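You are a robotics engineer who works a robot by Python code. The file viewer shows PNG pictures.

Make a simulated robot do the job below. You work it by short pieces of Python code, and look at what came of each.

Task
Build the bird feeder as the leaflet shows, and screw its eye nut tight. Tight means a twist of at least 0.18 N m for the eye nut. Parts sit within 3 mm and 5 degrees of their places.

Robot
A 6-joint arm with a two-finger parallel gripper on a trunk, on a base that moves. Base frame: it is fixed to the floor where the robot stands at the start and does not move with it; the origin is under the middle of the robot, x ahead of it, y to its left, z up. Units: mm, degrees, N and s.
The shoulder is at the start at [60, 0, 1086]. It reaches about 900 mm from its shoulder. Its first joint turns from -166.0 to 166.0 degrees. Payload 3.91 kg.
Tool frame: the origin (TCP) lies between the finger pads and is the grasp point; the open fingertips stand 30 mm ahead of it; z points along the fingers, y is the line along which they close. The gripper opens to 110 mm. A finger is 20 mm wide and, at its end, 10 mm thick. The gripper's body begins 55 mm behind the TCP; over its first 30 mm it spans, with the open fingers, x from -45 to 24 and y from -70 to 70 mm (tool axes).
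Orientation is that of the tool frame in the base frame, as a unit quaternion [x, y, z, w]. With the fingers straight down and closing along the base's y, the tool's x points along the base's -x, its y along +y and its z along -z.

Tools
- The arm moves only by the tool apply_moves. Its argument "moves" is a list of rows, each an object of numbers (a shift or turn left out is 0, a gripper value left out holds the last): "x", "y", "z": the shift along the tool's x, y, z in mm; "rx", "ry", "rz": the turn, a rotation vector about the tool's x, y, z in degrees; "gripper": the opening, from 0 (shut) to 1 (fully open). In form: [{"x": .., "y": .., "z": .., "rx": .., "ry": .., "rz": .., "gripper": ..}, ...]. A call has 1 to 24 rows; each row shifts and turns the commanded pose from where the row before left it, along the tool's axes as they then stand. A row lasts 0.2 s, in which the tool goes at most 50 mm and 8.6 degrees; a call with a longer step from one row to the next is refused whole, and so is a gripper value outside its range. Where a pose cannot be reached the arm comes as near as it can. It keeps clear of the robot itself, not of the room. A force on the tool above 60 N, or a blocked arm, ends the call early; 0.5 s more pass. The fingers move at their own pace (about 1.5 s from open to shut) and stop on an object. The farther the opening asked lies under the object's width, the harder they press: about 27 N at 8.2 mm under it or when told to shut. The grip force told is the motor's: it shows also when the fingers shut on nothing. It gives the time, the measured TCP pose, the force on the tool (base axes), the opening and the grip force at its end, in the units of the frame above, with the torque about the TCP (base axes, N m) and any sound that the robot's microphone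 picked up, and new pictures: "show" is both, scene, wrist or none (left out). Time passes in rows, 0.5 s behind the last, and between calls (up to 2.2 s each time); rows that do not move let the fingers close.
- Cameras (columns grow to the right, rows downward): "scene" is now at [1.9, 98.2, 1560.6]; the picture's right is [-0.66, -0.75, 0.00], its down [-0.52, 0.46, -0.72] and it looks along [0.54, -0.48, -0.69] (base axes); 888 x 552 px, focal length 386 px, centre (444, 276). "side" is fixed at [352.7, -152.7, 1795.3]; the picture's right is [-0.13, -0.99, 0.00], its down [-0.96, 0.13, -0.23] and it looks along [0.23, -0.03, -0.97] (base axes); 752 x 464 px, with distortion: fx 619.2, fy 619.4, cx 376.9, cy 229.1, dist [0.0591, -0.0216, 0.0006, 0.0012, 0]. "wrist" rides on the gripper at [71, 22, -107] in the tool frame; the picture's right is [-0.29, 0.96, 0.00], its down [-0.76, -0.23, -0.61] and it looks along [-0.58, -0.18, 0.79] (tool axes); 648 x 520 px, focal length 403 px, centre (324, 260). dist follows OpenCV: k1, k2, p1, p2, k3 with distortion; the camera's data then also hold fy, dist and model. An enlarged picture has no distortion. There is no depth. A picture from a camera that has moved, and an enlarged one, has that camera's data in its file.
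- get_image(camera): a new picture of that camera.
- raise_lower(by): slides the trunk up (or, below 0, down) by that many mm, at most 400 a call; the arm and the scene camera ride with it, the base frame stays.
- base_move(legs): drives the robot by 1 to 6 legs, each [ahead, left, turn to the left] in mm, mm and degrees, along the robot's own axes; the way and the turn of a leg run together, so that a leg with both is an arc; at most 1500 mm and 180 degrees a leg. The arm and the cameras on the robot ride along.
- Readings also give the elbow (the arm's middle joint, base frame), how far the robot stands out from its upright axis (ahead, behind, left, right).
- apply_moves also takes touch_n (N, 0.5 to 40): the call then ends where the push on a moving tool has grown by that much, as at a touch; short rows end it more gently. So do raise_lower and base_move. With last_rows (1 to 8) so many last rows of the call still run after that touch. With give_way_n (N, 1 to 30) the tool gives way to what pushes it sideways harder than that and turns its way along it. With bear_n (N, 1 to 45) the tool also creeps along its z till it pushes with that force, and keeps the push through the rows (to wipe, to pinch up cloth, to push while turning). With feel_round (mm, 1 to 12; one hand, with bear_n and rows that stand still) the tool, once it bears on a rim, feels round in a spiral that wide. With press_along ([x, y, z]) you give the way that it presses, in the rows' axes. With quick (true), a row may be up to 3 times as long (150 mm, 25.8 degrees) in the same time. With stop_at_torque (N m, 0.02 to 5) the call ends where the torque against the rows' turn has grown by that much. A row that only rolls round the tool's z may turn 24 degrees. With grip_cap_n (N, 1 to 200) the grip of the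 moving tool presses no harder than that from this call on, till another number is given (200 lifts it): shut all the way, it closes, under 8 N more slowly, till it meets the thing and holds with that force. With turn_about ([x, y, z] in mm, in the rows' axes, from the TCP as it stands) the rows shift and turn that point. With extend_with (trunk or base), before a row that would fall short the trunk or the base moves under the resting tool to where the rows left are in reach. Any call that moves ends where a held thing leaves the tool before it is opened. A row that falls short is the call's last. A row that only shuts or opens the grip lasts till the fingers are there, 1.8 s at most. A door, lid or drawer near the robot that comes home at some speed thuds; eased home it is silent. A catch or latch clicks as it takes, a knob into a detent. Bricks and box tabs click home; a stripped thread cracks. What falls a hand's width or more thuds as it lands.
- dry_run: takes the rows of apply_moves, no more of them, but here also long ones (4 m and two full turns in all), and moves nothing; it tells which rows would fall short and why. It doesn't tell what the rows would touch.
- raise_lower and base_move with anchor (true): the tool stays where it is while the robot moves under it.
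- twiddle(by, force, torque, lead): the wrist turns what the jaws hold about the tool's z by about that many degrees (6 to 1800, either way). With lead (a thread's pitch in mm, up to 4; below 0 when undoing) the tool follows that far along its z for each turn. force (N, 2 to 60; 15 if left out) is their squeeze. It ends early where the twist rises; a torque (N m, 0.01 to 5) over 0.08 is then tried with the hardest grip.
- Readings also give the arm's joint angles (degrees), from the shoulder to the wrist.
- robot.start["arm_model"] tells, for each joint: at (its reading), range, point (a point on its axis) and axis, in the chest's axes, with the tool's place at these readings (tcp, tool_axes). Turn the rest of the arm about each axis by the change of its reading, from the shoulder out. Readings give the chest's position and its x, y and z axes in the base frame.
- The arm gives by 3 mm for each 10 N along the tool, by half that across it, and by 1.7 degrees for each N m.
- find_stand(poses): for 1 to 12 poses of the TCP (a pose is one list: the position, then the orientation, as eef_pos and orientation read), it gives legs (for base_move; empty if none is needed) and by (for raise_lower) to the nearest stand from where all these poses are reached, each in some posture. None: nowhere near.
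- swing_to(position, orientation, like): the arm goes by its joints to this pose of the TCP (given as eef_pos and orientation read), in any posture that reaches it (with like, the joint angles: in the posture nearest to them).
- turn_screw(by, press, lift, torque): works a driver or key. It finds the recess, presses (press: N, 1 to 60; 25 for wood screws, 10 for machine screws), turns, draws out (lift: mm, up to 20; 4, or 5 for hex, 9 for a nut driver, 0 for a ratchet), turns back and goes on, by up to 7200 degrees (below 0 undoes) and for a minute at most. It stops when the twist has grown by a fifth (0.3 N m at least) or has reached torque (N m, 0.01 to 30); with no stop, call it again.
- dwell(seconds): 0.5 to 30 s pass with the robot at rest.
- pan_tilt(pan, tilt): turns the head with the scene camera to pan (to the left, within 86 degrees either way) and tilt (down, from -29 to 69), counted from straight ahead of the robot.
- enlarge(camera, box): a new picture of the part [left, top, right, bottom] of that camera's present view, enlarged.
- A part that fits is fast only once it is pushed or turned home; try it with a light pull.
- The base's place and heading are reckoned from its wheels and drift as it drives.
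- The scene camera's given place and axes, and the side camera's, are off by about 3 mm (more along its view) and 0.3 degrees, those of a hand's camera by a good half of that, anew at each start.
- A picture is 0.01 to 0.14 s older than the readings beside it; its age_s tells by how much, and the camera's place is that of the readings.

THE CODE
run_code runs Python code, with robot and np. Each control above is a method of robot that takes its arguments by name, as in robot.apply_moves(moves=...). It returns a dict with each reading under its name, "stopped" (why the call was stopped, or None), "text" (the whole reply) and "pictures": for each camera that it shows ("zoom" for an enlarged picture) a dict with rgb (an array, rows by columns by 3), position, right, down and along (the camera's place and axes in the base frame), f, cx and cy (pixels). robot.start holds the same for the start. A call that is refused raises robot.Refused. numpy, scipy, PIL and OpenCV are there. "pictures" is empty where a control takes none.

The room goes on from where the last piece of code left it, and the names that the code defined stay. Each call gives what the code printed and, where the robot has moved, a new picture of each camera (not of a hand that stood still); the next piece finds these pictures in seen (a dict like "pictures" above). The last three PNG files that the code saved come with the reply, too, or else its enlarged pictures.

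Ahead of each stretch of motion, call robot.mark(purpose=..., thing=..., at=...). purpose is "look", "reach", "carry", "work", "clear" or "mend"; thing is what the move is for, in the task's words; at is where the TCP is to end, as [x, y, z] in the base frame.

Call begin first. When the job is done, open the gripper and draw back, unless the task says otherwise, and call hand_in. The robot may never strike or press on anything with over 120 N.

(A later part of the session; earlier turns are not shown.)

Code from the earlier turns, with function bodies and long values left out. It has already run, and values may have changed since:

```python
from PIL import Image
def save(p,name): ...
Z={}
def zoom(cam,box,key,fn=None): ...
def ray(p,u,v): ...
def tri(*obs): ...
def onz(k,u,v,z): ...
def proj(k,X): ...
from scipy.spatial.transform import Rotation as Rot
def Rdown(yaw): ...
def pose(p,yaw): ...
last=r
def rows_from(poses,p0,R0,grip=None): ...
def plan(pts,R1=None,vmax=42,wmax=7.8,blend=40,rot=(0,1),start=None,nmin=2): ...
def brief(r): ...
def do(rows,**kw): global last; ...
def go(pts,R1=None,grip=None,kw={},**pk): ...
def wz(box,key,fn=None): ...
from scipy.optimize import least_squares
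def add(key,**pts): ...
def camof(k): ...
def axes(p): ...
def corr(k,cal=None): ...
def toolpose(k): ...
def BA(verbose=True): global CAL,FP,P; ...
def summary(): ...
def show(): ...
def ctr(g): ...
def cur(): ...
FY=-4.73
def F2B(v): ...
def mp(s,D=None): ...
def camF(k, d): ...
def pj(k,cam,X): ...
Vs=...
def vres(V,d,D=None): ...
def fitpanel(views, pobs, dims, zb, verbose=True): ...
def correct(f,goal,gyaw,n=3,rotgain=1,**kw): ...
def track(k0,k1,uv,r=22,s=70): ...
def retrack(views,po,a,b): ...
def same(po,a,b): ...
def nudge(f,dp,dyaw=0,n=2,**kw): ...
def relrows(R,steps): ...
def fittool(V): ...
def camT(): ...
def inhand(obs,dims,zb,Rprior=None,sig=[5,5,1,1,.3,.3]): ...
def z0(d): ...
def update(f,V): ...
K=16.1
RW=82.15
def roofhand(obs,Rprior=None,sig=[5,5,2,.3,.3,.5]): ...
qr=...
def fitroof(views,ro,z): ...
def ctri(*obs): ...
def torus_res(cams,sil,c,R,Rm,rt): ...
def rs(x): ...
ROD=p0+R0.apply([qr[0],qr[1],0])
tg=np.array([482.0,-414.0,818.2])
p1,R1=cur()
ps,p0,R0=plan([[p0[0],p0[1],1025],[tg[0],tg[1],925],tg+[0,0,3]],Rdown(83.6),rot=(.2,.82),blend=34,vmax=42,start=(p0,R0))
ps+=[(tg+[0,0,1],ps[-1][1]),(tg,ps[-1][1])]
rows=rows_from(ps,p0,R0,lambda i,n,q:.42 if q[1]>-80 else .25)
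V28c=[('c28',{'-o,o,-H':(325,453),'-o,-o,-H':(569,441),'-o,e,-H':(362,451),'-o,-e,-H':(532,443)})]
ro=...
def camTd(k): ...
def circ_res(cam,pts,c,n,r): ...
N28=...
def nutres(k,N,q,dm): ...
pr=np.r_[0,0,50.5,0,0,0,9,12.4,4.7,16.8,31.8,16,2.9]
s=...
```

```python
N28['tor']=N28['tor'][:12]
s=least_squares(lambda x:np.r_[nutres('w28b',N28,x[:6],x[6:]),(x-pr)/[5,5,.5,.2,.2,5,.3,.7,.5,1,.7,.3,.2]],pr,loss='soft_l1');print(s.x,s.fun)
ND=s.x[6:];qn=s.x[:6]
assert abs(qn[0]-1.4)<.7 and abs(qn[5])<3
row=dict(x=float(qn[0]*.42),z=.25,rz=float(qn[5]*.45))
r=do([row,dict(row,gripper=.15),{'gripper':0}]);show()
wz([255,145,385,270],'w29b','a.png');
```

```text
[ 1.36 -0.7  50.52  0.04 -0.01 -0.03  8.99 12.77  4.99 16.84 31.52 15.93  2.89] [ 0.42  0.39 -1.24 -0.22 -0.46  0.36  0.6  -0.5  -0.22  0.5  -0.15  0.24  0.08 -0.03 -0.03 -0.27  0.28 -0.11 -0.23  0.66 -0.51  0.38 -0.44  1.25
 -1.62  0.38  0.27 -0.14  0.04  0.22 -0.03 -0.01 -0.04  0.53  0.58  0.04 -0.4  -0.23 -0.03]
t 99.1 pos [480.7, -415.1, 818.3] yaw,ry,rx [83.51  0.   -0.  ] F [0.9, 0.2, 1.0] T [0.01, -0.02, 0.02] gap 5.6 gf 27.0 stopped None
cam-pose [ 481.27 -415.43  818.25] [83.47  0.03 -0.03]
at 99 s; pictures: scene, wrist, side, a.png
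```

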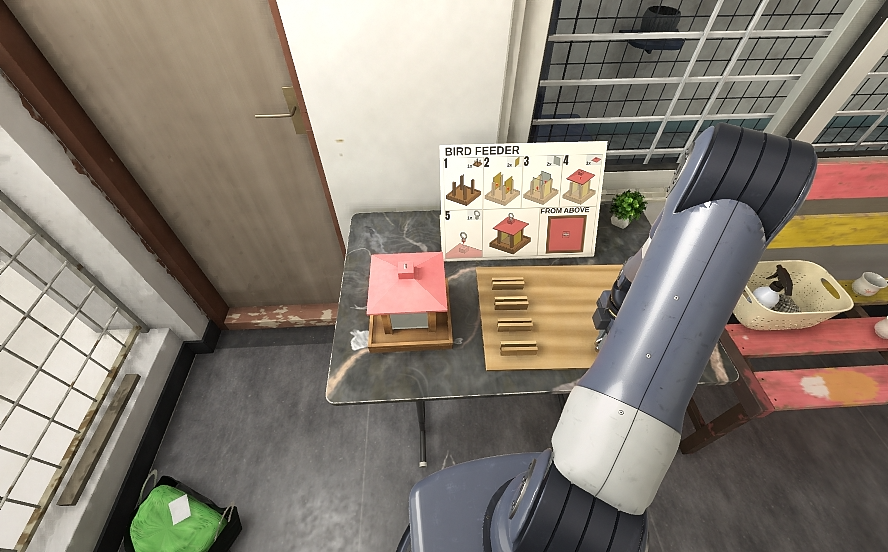

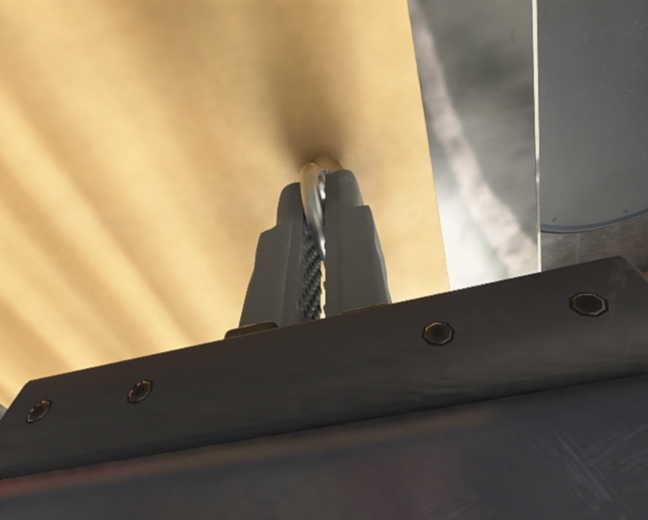

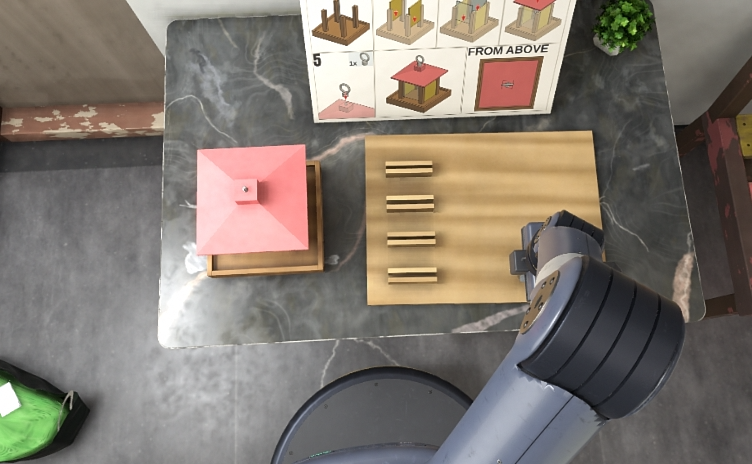

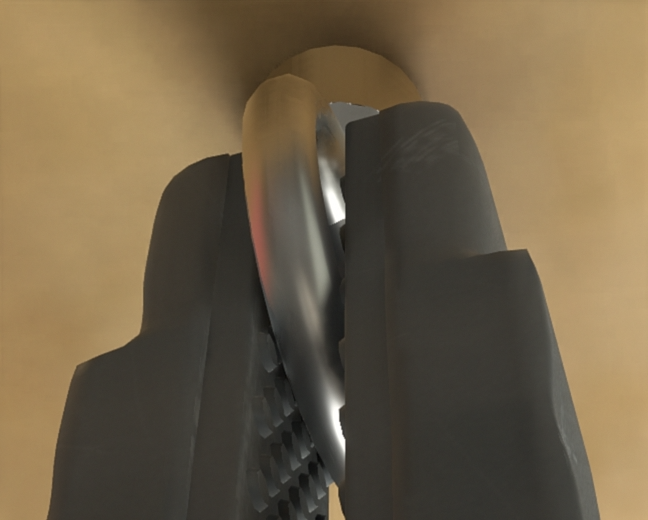

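```python
N29=dict(bot=[(335,45),(372,52),(405,76),(298,54)],col=[(335,102),(375,110)],tor=[(287,74),(243,120),(244,190),(262,290),(290,385),(260,87),(315,86),(325,470)])
def fitnut(k,N,z=49.9,sig=[5,2,.3,.3,.3,.3]):
    pr=np.r_[0,-.3,z,0,0,0];s=least_squares(lambda x:np.r_[nutres(k,N,x,ND),(x-pr)/sig],pr,loss='soft_l1');print('nut in hand',s.x,np.abs(s.fun).max());return s.x
qn=fitnut('w29b',N29)
p0,R0=cur()
tg=np.array([634.0,0.3,954.1+5+49.9])
robot.mark(purpose='carry',thing='eye nut',at=(tg-[0,0,6]).tolist())
ps,p0,R0=plan([[p0[0],p0[1],885],[585,-135,1030],[tg[0],tg[1],1032],tg+[0,0,3]],Rdown(FY+180),rot=(.1,.85),blend=50,vmax=40,start=(p0,R0))
ps+=[(tg+[0,0,1],ps[-1][1]),(tg,ps[-1][1])]
rows=rows_from(ps,p0,R0);print(len(rows));dr=robot.dry_run(moves=rows)['text'];print(dr);assert 'every row' in dr
r=do(rows);show();print(tg);print(r['text'])
wz([255,145,385,270],'w30b','a.png');wz([235,85,405,221],'w30a','b.png')
zoom('scene',[375,235,440,285],'c30','c.png');
```

```text
nut in hand [ 0.01 -0.28 49.91  0.09  0.06  0.14] 1.1831853965009669
21
every row is in reach
t 104.2 pos [633.7, 0.7, 1006.4] yaw,ry,rx [175.41   0.01  -0.34] F [-0.6, 0.3, -0.3] T [0.0, -0.02, 0.02] gap 5.7 gf 27.2 stopped None
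cam-pose [ 634.36    0.93 1006.66] [175.45   0.03  -0.33]
[ 634.     0.3 1009. ]
time: 104.2
eef_pos: [633.7, 0.7, 1006.4]
orientation: [0.999, -0.04, 0.0, 0.003]
wrist_force: [-0.6, 0.3, -0.3]
wrist_torque: [0.0, -0.02, 0.02]
finger_gap: 5.7
grasp_force: 27.2
joint angles: [-16.8, 41.8, 0.0, 72.3, -0.3, 66.0, -158.5]
elbow: [350.6, -84.6, 1375.4]
joints allow a turn about the tool's z of: [330.0, -10.0]
trunk travel left (down, up): [-526.0, 64.0]
robot x, y, heading: [84.1, -149.4, 0.0]
stands out: [651.0, 296.0, 296.0, 296.0]
chest position: [81.9, -145.6, 1085.6]
chest axes: [[1.0, 0.002, -0.0009], [-0.002, 1.0, -0.0008], [0.0009, 0.0008, 1.0]]
head pan, tilt: [-7.9, 50.1]
at 104 s; pictures: scene, wrist, side, a.png, b.png, c.png
```

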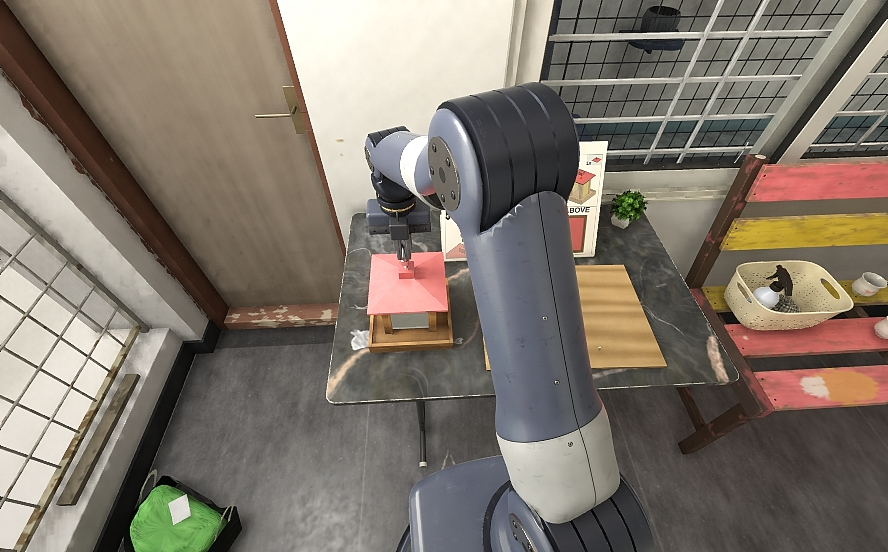

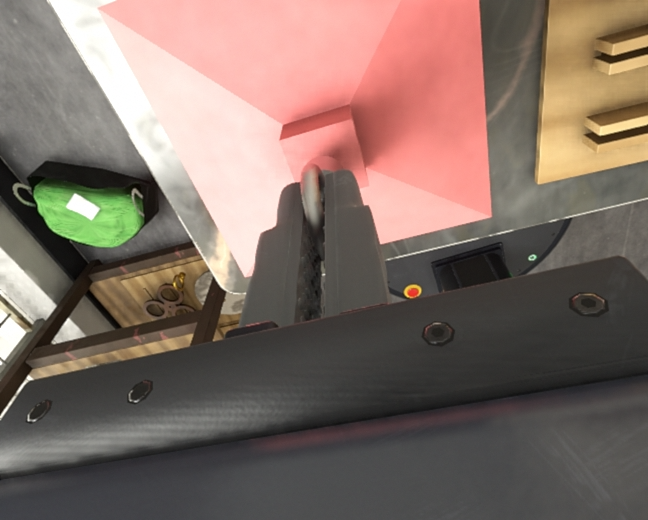

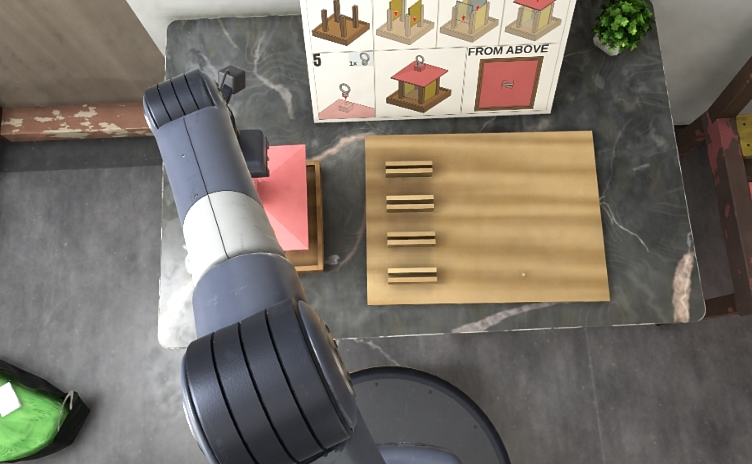

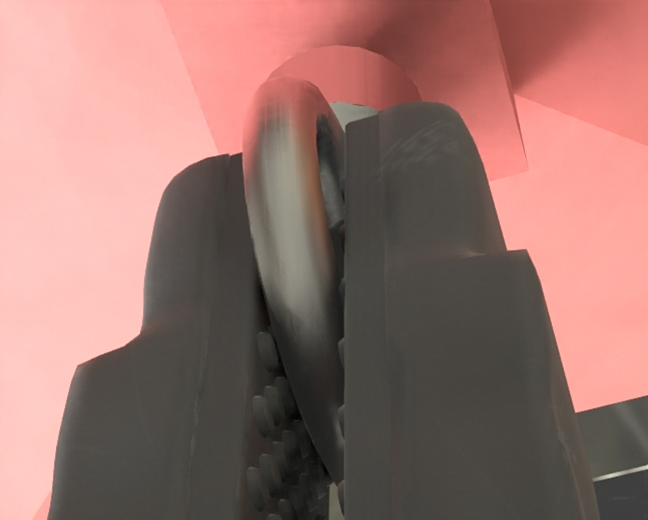

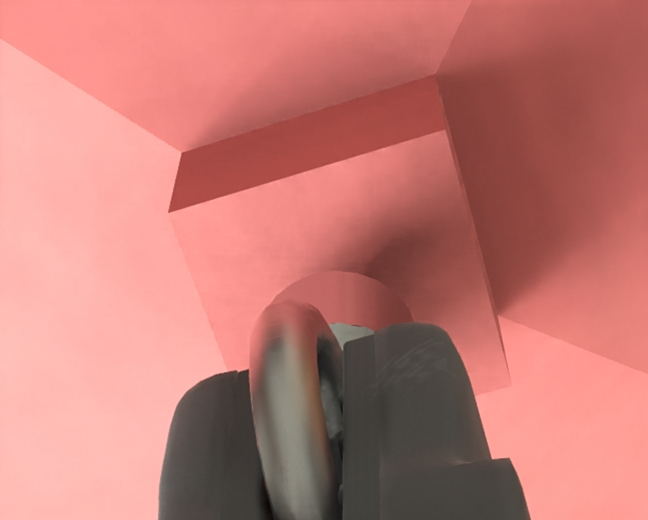

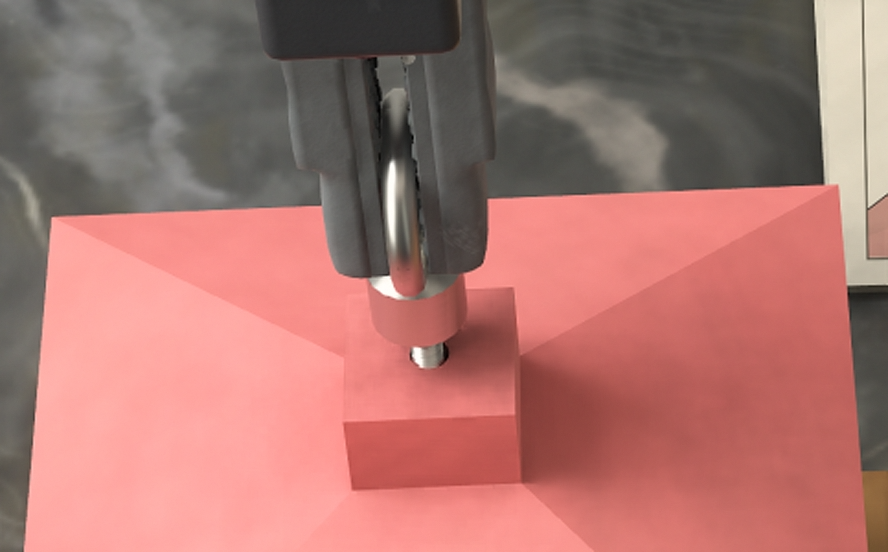

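```python
Z['w30']=seen['wrist']
p0,R0=cur()
def roofhand(obs,Rprior,z,sig=[5,5,1,.2,.2,.5]):
    cam=camT();pr=np.r_[0,0,z,0,0,0]
    def res(q):
        R=Rot.from_rotvec(np.radians(q[3:]))*Rprior;return np.concatenate([pj(k,cam,q[:3]+R.apply(c))-uv for k,c,uv in obs]+[(q-pr)/sig])
    s=least_squares(res,pr);print('q',s.x,'prior',pr,'res',s.fun);return s.x
q=roofhand([('w30a',(K,-K,0),(168,213)),('w30a',(K,K,0),(445,129)),('w30a',(-K,K,0),(511,385)),('w30a',(K,-K,20),(181,152)),('w30a',(K,K,20),(437,74)),('w30',(RW,-RW,46.1),(99,7)),('w30',(-RW,RW,46.1),(492,217))],R0.inv()*Rdown(FY+180),p0[2]-943.8)
print('knob in base rel. nut',R0.apply(q[:3]-qn[:3]))
# scene check: draw the collar as it would be if centred on the rod
d=least_squares(lambda d:np.r_[np.concatenate([pj('c30',camF('c30',d),np.array(c)+[0,-.3,-6])-uv for c,uv in [((RW,RW,10),(51,217)),((RW,-RW,10),(837,183)),((-K,K,56.1),(343,422)),((-K,-K,56.1),(517,415)),((K,-K,56.1),(514,287)),((-K,K,36),(351,490))]]),d/[1.2,1.2,1.2,.15,.15,.15]],np.zeros(6)).x
cam=camF('c30',d);zb=50.1+q[2]-qn[2];print('nut bottom over posts',zb)
for nme,X in dict(near=[-9,0,zb],left=[0,9,zb],right=[0,-9,zb],near_top=[-9,0,zb+12.8],rodnear=[-3,0,50.1],rodl=[0,3,50.1],rodr=[0,-3,50.1]).items(): print(nme,pj('c30',cam,X))
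```

```text
q [-0.71  0.6  63.15 -0.06  0.   -0.16] prior [ 0.    0.   62.86  0.    0.    0.  ] res [-0.7  -0.55  0.4  -0.09  0.69  1.12  0.72 -0.14 -0.93 -0.28  0.22  0.48 -1.12 -0.63 -0.14  0.12  0.3  -0.29  0.02 -0.33]
knob in base rel. nut [ -0.8   -0.9  -13.24]
nut bottom over posts 63.34553195329828
near [421.87 342.16]
left [373.67 308.01]
right [470.44 303.77]
near_top [416.55 296.  ]
rodnear [427.35 364.58]
rodl [411.47 353.29]
rodr [443.32 351.88]
at 104 s; pictures: none, as the robot has not moved
```

```python
r=do(relrows(R0,[[-.2,-.55,-.7,.12,0,0]]+[[0,0,-.7]]*11),touch_n=2.5)
show()
wz([235,85,405,221],'w31a','b.png')
zoom('scene',[375,235,440,285],'c31','c.png');
```

```text
t 107.2 pos [633.9, -0.6, 999.8] yaw,ry,rx [175.41   0.01  -0.23] F [0.6, -1.7, 0.0] T [0.07, -0.06, 0.01] gap 5.7 gf 26.9 stopped stopped in row 12: the force on the tool changed by as much as was asked; the commanded pose now lies on the row's line, as far along as the tool got
cam-pose [ 634.32   -0.38 1000.72] [175.44   0.03  -0.23]
at 107 s; pictures: scene, wrist, side, b.png, c.png
```

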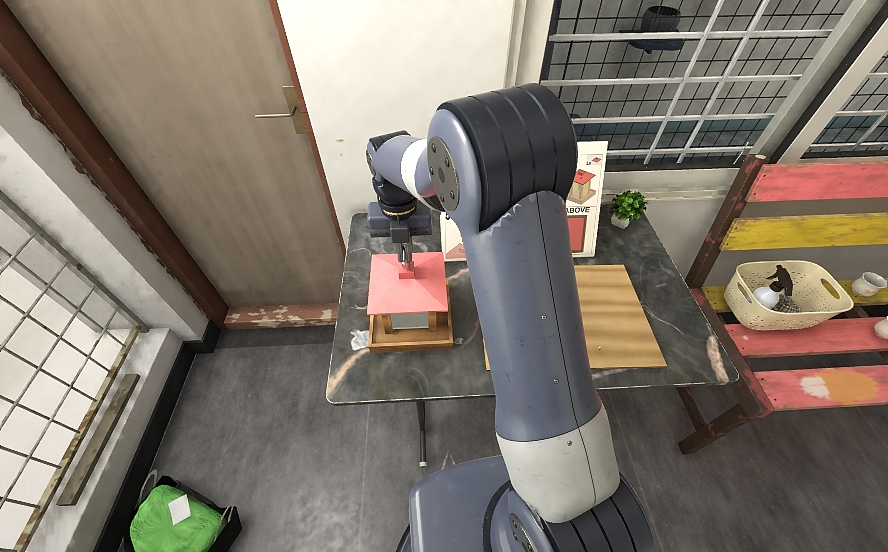

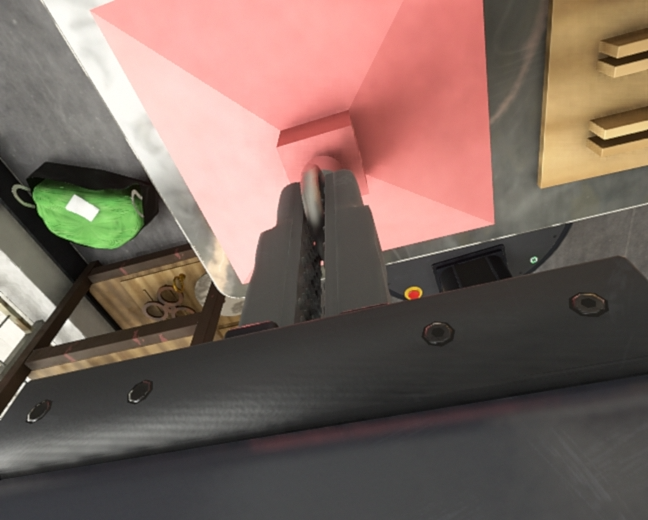

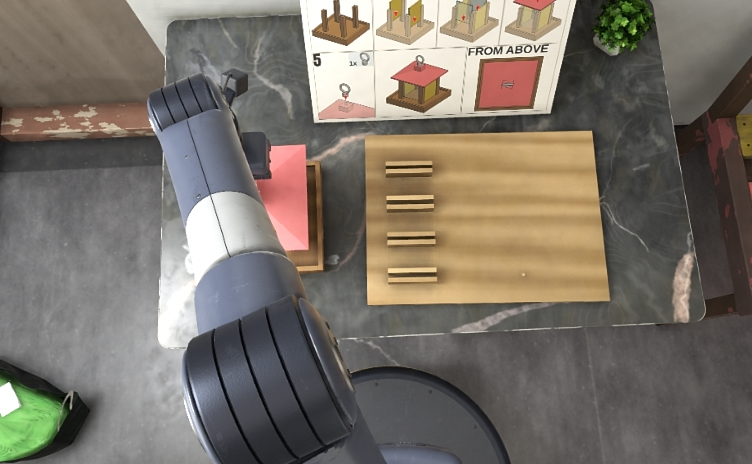

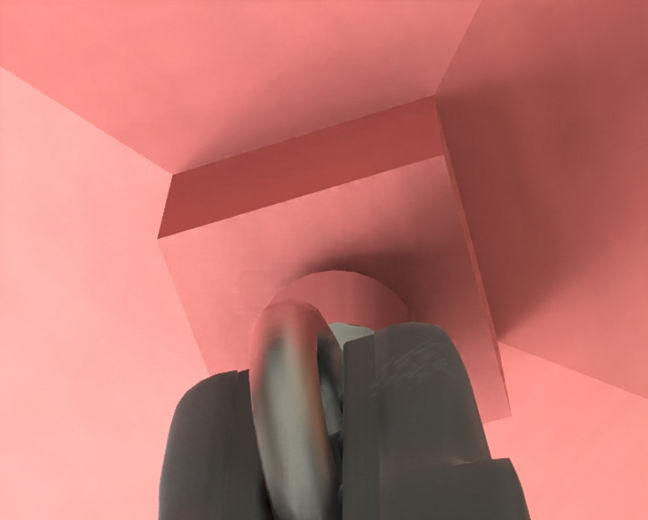

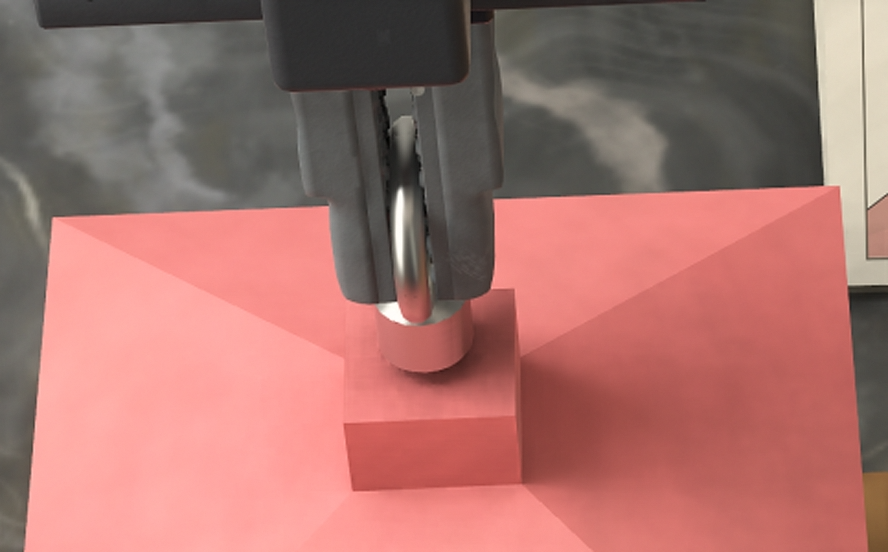

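```python
robot.mark(purpose='work',thing='eye nut',at=[634,0,993.7])
rows=[{'rz':a} for a in [6,12]+[18]*16+[10,4]]
r=do(rows,bear_n=3,stop_at_torque=0.2);show();print(r['text'])
wz([235,85,405,221],'w32a','b.png')
zoom('scene',[375,235,440,285],'c32','c.png');
```

```text
t 111.5 pos [634.1, -0.1, 998.5] yaw,ry,rx [-144.62    0.     -0.  ] F [0.8, -0.3, 1.9] T [0.02, -0.05, 0.02] gap 5.7 gf 27.0 stopped None
cam-pose [633.85  -0.36 998.92] [-144.62   -0.03   -0.03]
time: 111.5
eef_pos: [634.1, -0.1, 998.5]
orientation: [0.953, 0.304, 0.0, 0.0]
wrist_force: [0.8, -0.3, 1.9]
wrist_torque: [0.02, -0.05, 0.02]
finger_gap: 5.7
grasp_force: 27.0
joint angles: [-16.5, 42.2, 0.0, 73.1, 0.0, 64.6, 161.2]
elbow: [354.1, -87.1, 1379.6]
joints allow a turn about the tool's z of: [10.0, -330.0]
trunk travel left (down, up): [-526.0, 64.0]
robot x, y, heading: [84.1, -149.4, 0.0]
stands out: [649.0, 296.0, 296.0, 296.0]
chest position: [81.9, -145.6, 1085.6]
chest axes: [[1.0, 0.002, -0.0009], [-0.002, 1.0, -0.0008], [0.0009, 0.0008, 1.0]]
head pan, tilt: [-7.9, 50.1]
at 112 s; pictures: scene, wrist, side, b.png, c.png
```

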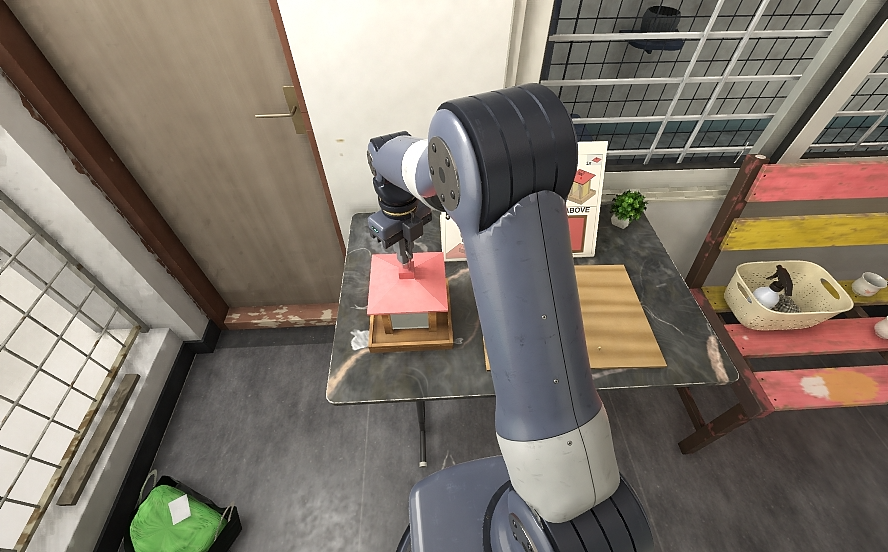

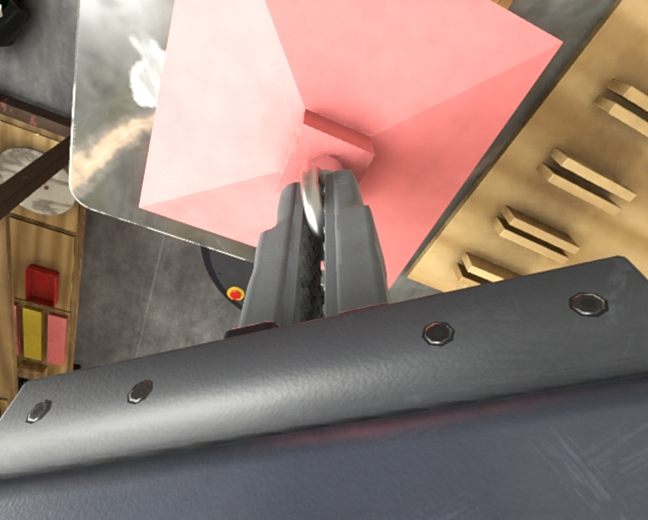

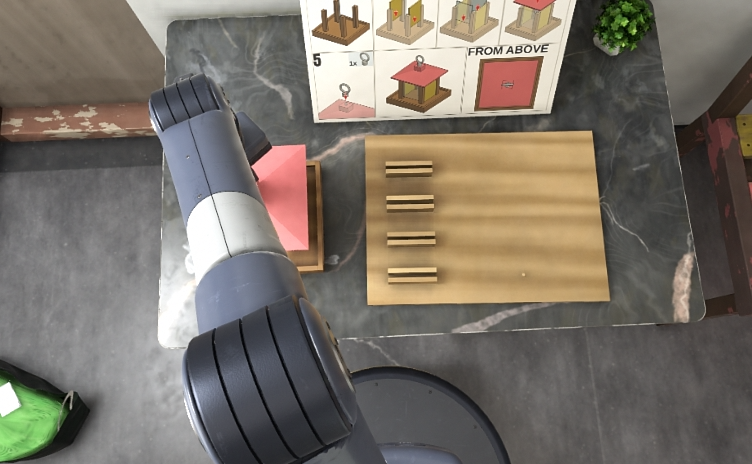

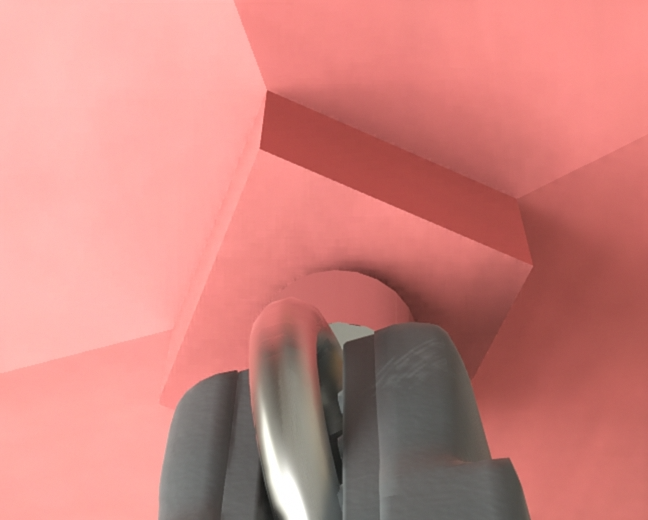

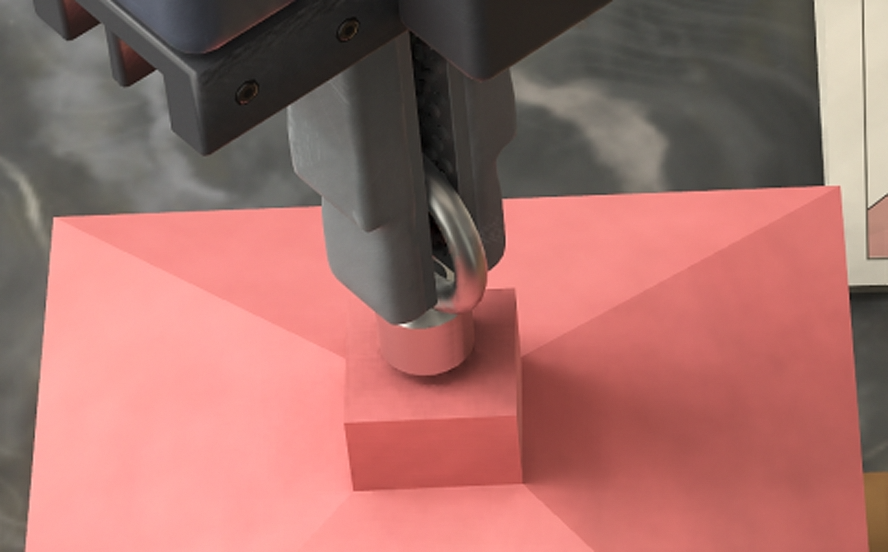

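```python
def regrip(dz=-.7):
    back=[{'rz':-a} for a in [16,24,24,24,24,24,24,14]]
    return do([{'gripper':.44},{'rz':-6,'z':dz}]+back+[{'gripper':0}])
def stroke(bear=3,tq=.2):
    return do([{'rz':a} for a in [10,20,22,22,22,22,22,22,13,5]],bear_n=bear,stop_at_torque=tq)
r=regrip()
wz([235,85,405,221],'w33a','a.png')
assert 4.5<r['finger_gap']<7
r=stroke();show()
wz([235,85,405,221],'w34a','b.png')
zoom('scene',[375,235,440,285],'c34','c.png');
```

```text
t 115.5 pos [634.5, 0.9, 998.0] yaw,ry,rx [35.53  0.04 -0.25] F [-0.4, -0.1, -0.1] T [0.04, 0.02, 0.02] gap 5.7 gf 26.3 stopped None
t 118.0 pos [632.1, 0.6, 997.5] yaw,ry,rx [-144.62    0.03    0.11] F [-2.1, -1.8, 4.2] T [-0.01, -0.01, 0.04] gap 5.7 gf 26.9 stopped None
cam-pose [632.37  -0.24 997.74] [-144.69   -0.04    0.15]
at 118 s; pictures: scene, wrist, side, a.png, b.png, c.png
```

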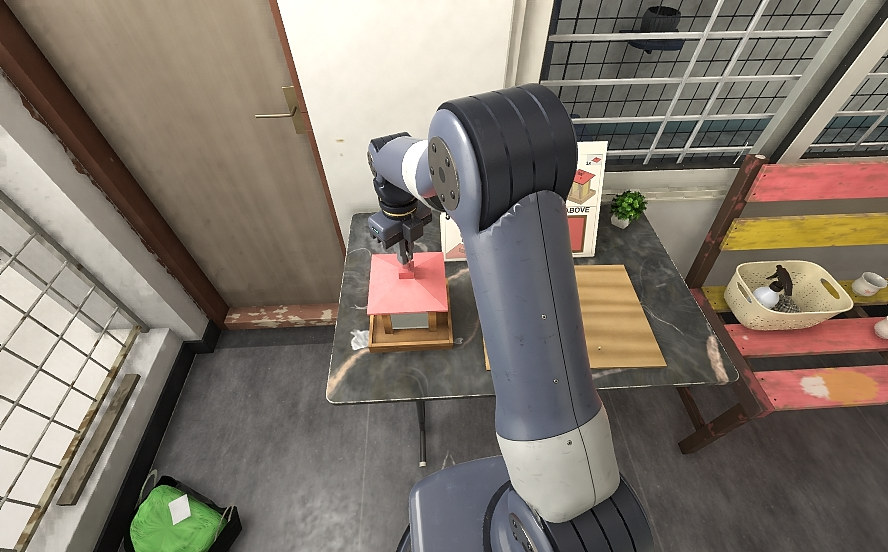

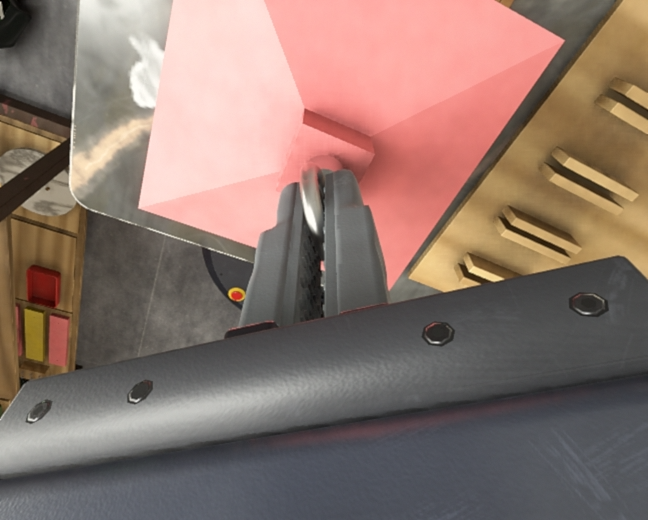

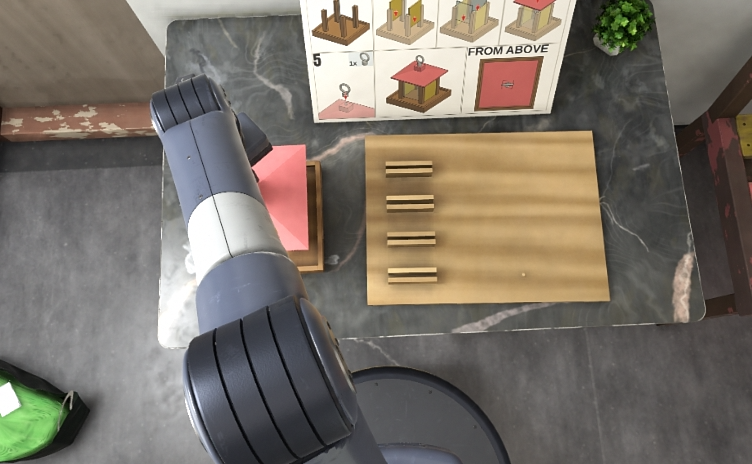

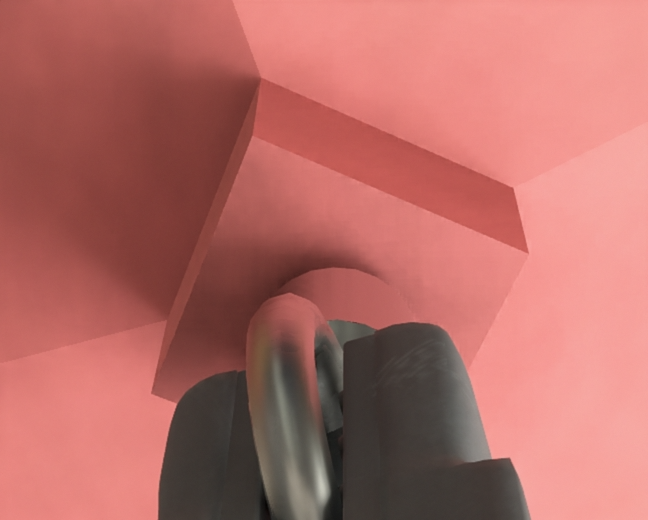

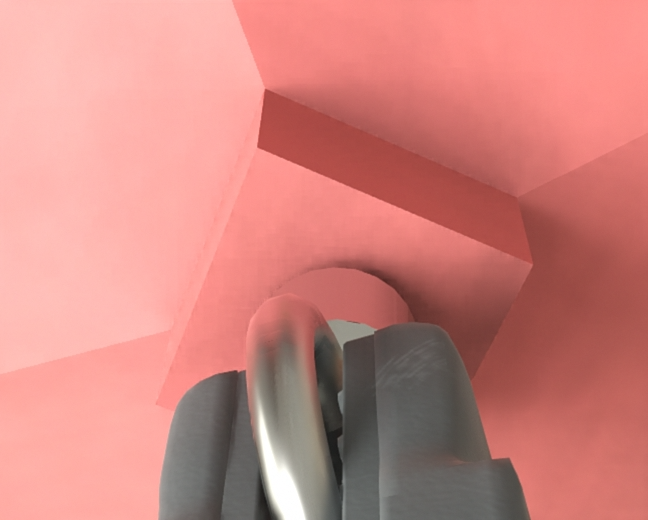

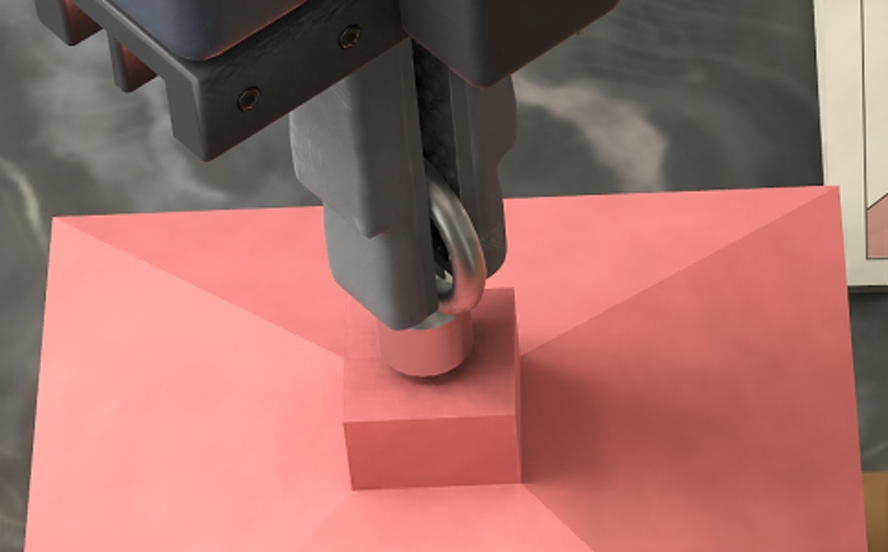

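```python
crops=[]
def snap():
    zoom('scene',[375,235,440,285],'ct');crops.append(Z['ct']['rgb'][230:450,330:540]);wz([235,85,405,221],'wt')
def run(n):
    for i in range(n):
        r=regrip(-.9)
        if r['stopped'] or not 4.5<r['finger_gap']<7 or np.linalg.norm(r['wrist_force'][:2])>5: print('check');break
        r=stroke();snap()
        if r['stopped'] or not 4.5<r['finger_gap']<7 or np.linalg.norm(r['wrist_force'][:2])>6 or abs(r['wrist_torque'][2])>.1: print(r['text']);break
crops=[Z['c34']['rgb'][230:450,330:540]]
run(4)
Image.fromarray(np.hstack(crops)).save('a.png');save(Z['wt'],'b.png');save(Z['ct'],'c.png')
```

```text
t 122.4 pos [634.5, -0.3, 998.4] yaw,ry,rx [35.17  0.07 -0.14] F [0.3, -0.4, -0.5] T [-0.01, 0.02, -0.01] gap 5.7 gf 26.5 stopped None
t 124.9 pos [634.1, -0.7, 997.9] yaw,ry,rx [-144.62    0.03    0.11] F [-2.2, 0.3, 1.8] T [0.01, -0.05, 0.0] gap 5.7 gf 26.9 stopped None
t 128.9 pos [633.2, 0.0, 996.7] yaw,ry,rx [35.53  0.22 -0.07] F [-0.3, 1.1, 2.4] T [0.0, 0.03, 0.0] gap 5.6 gf 26.9 stopped None
t 131.4 pos [633.0, -0.3, 996.2] yaw,ry,rx [-144.72    0.03    0.11] F [-1.9, 1.4, 1.7] T [0.03, -0.04, 0.0] gap 5.5 gf 26.9 stopped None
t 135.4 pos [633.1, -0.8, 996.2] yaw,ry,rx [35.64 -0.14 -0.07] F [-0.4, -0.1, 1.0] T [0.02, 0.0, 0.03] gap 5.5 gf 27.0 stopped None
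t 138.0 pos [633.1, -0.9, 995.7] yaw,ry,rx [-144.83    0.14    0.07] F [-2.8, 1.3, 2.5] T [0.0, -0.05, 0.04] gap 5.5 gf 26.6 stopped None
t 141.9 pos [633.3, 0.3, 995.4] yaw,ry,rx [35.53  0.22 -0.07] F [-1.1, 1.7, 0.2] T [0.03, -0.01, -0.02] gap 5.5 gf 26.9 stopped None
t 144.4 pos [633.5, 0.3, 994.9] yaw,ry,rx [-144.47   -0.22    0.07] F [1.0, 3.1, 1.0] T [0.01, 0.02, 0.02] gap 5.5 gf 26.8 stopped None
at 144 s; pictures: scene, wrist, side, a.png, b.png, c.png
```

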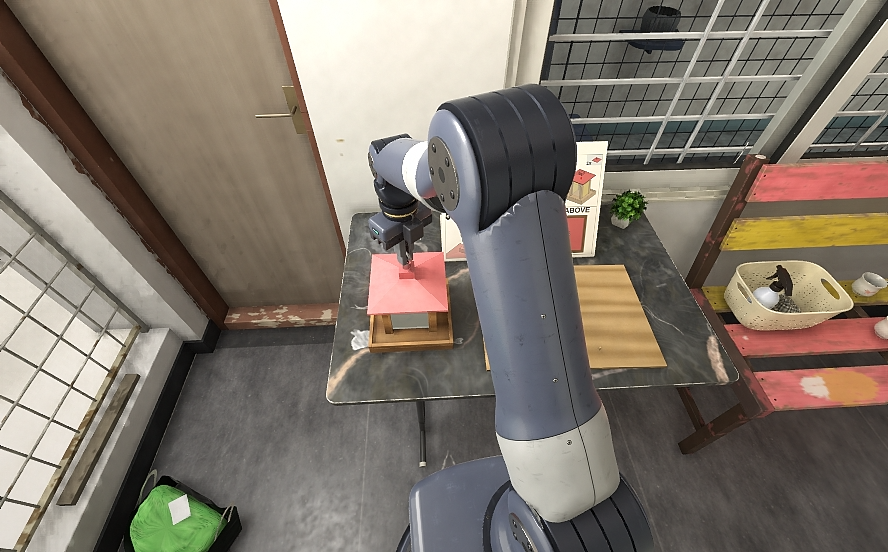

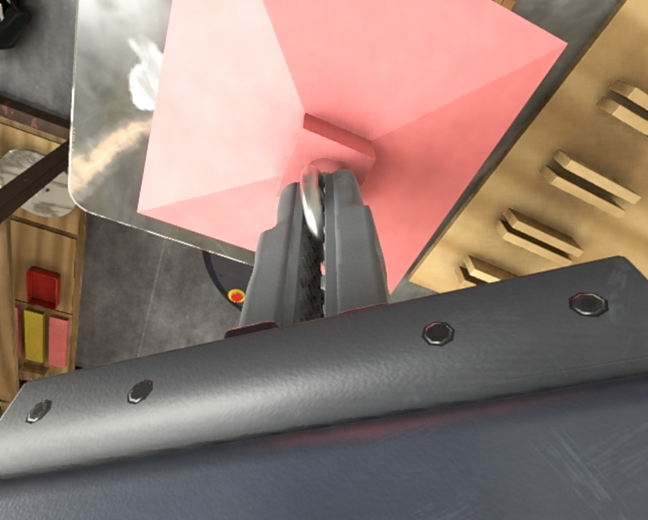

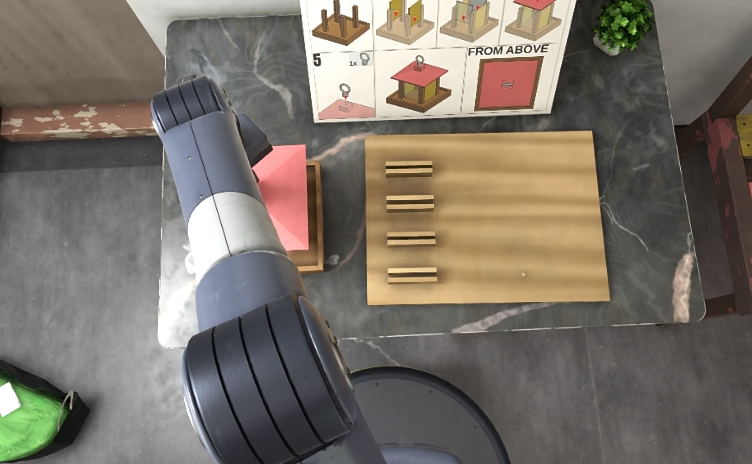

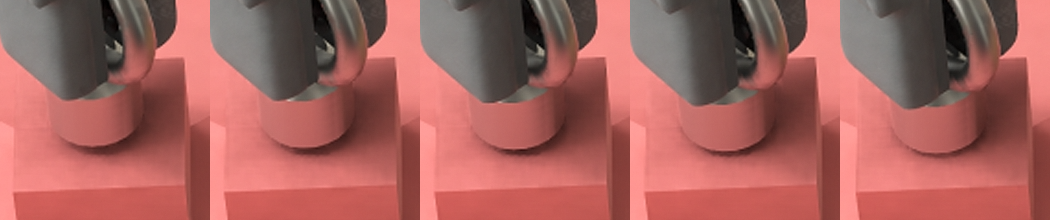

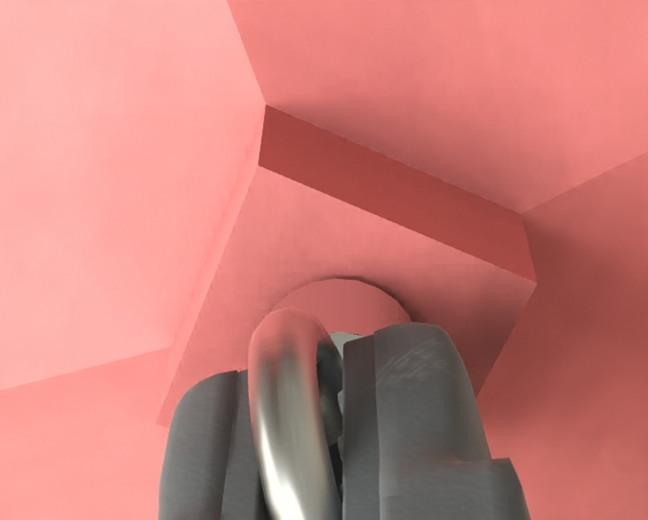

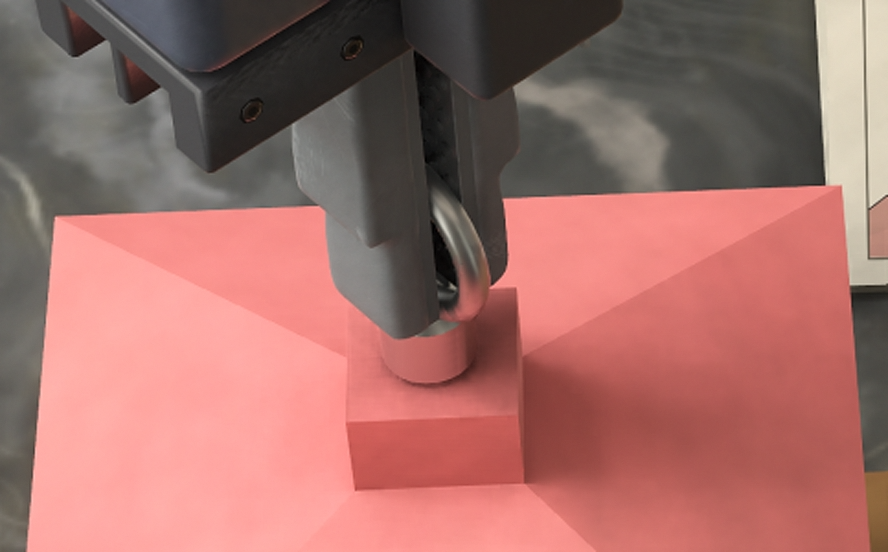

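```python
def regrip(dz=-1.1,dxy=(0,0)):
    d=Rot.from_quat(last['orientation']).inv().apply([dxy[0],dxy[1],0])
    back=[{'rz':-a} for a in [16,24,24,24,24,24,24,14]]
    return do([{'gripper':.44},{'rz':-6,'z':dz,'x':float(d[0]),'y':float(d[1])}]+back+[{'gripper':0}])
crops=crops[-1:]
for i in range(3):
    r=regrip(-1.9,(-.1,.3)) if i==0 else regrip()
    if r['stopped'] or not 4.5<r['finger_gap']<7 or np.linalg.norm(r['wrist_force'][:2])>5: print('check');break
    wz([235,85,405,221],'wg')
    r=stroke(3,.12);snap()
    if r['stopped'] or not 4.5<r['finger_gap']<7 or np.linalg.norm(r['wrist_force'][:2])>6 or abs(r['wrist_torque'][2])>.1: print(r['text']);break
save(Z['wg'],'a.png');save(Z['wt'],'b.png');save(Z['ct'],'c.png')
```

```text
t 148.1 pos [633.5, 0.4, 995.8] yaw,ry,rx [35.38  0.   -0.  ] F [-0.8, -0.3, -0.2] T [0.05, -0.03, 0.0] gap 5.6 gf 26.9 stopped None
t 150.7 pos [633.2, 0.2, 995.3] yaw,ry,rx [-144.72    0.     -0.  ] F [0.6, 0.9, 4.7] T [-0.03, 0.0, 0.04] gap 5.6 gf 26.8 stopped None
t 154.7 pos [633.4, -1.0, 994.5] yaw,ry,rx [35.53  0.15 -0.29] F [0.4, 0.4, -0.3] T [0.03, 0.03, 0.0] gap 5.8 gf 27.8 stopped None
t 157.3 pos [634.8, -0.4, 995.0] yaw,ry,rx [-144.72   -0.22    0.07] F [1.5, 4.0, 1.3] T [0.03, 0.01, 0.0] gap 5.9 gf 27.4 stopped None
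t 161.3 pos [633.3, -0.6, 994.8] yaw,ry,rx [35.38  0.   -0.  ] F [-2.2, 1.2, -0.4] T [0.11, -0.04, -0.02] gap 5.9 gf 27.4 stopped None
t 163.8 pos [634.6, 0.3, 992.8] yaw,ry,rx [-144.72    0.03    0.11] F [0.6, 2.9, 3.1] T [0.01, 0.02, 0.01] gap 5.9 gf 27.5 stopped None
at 164 s; pictures: scene, wrist, side, a.png, b.png, c.png
```

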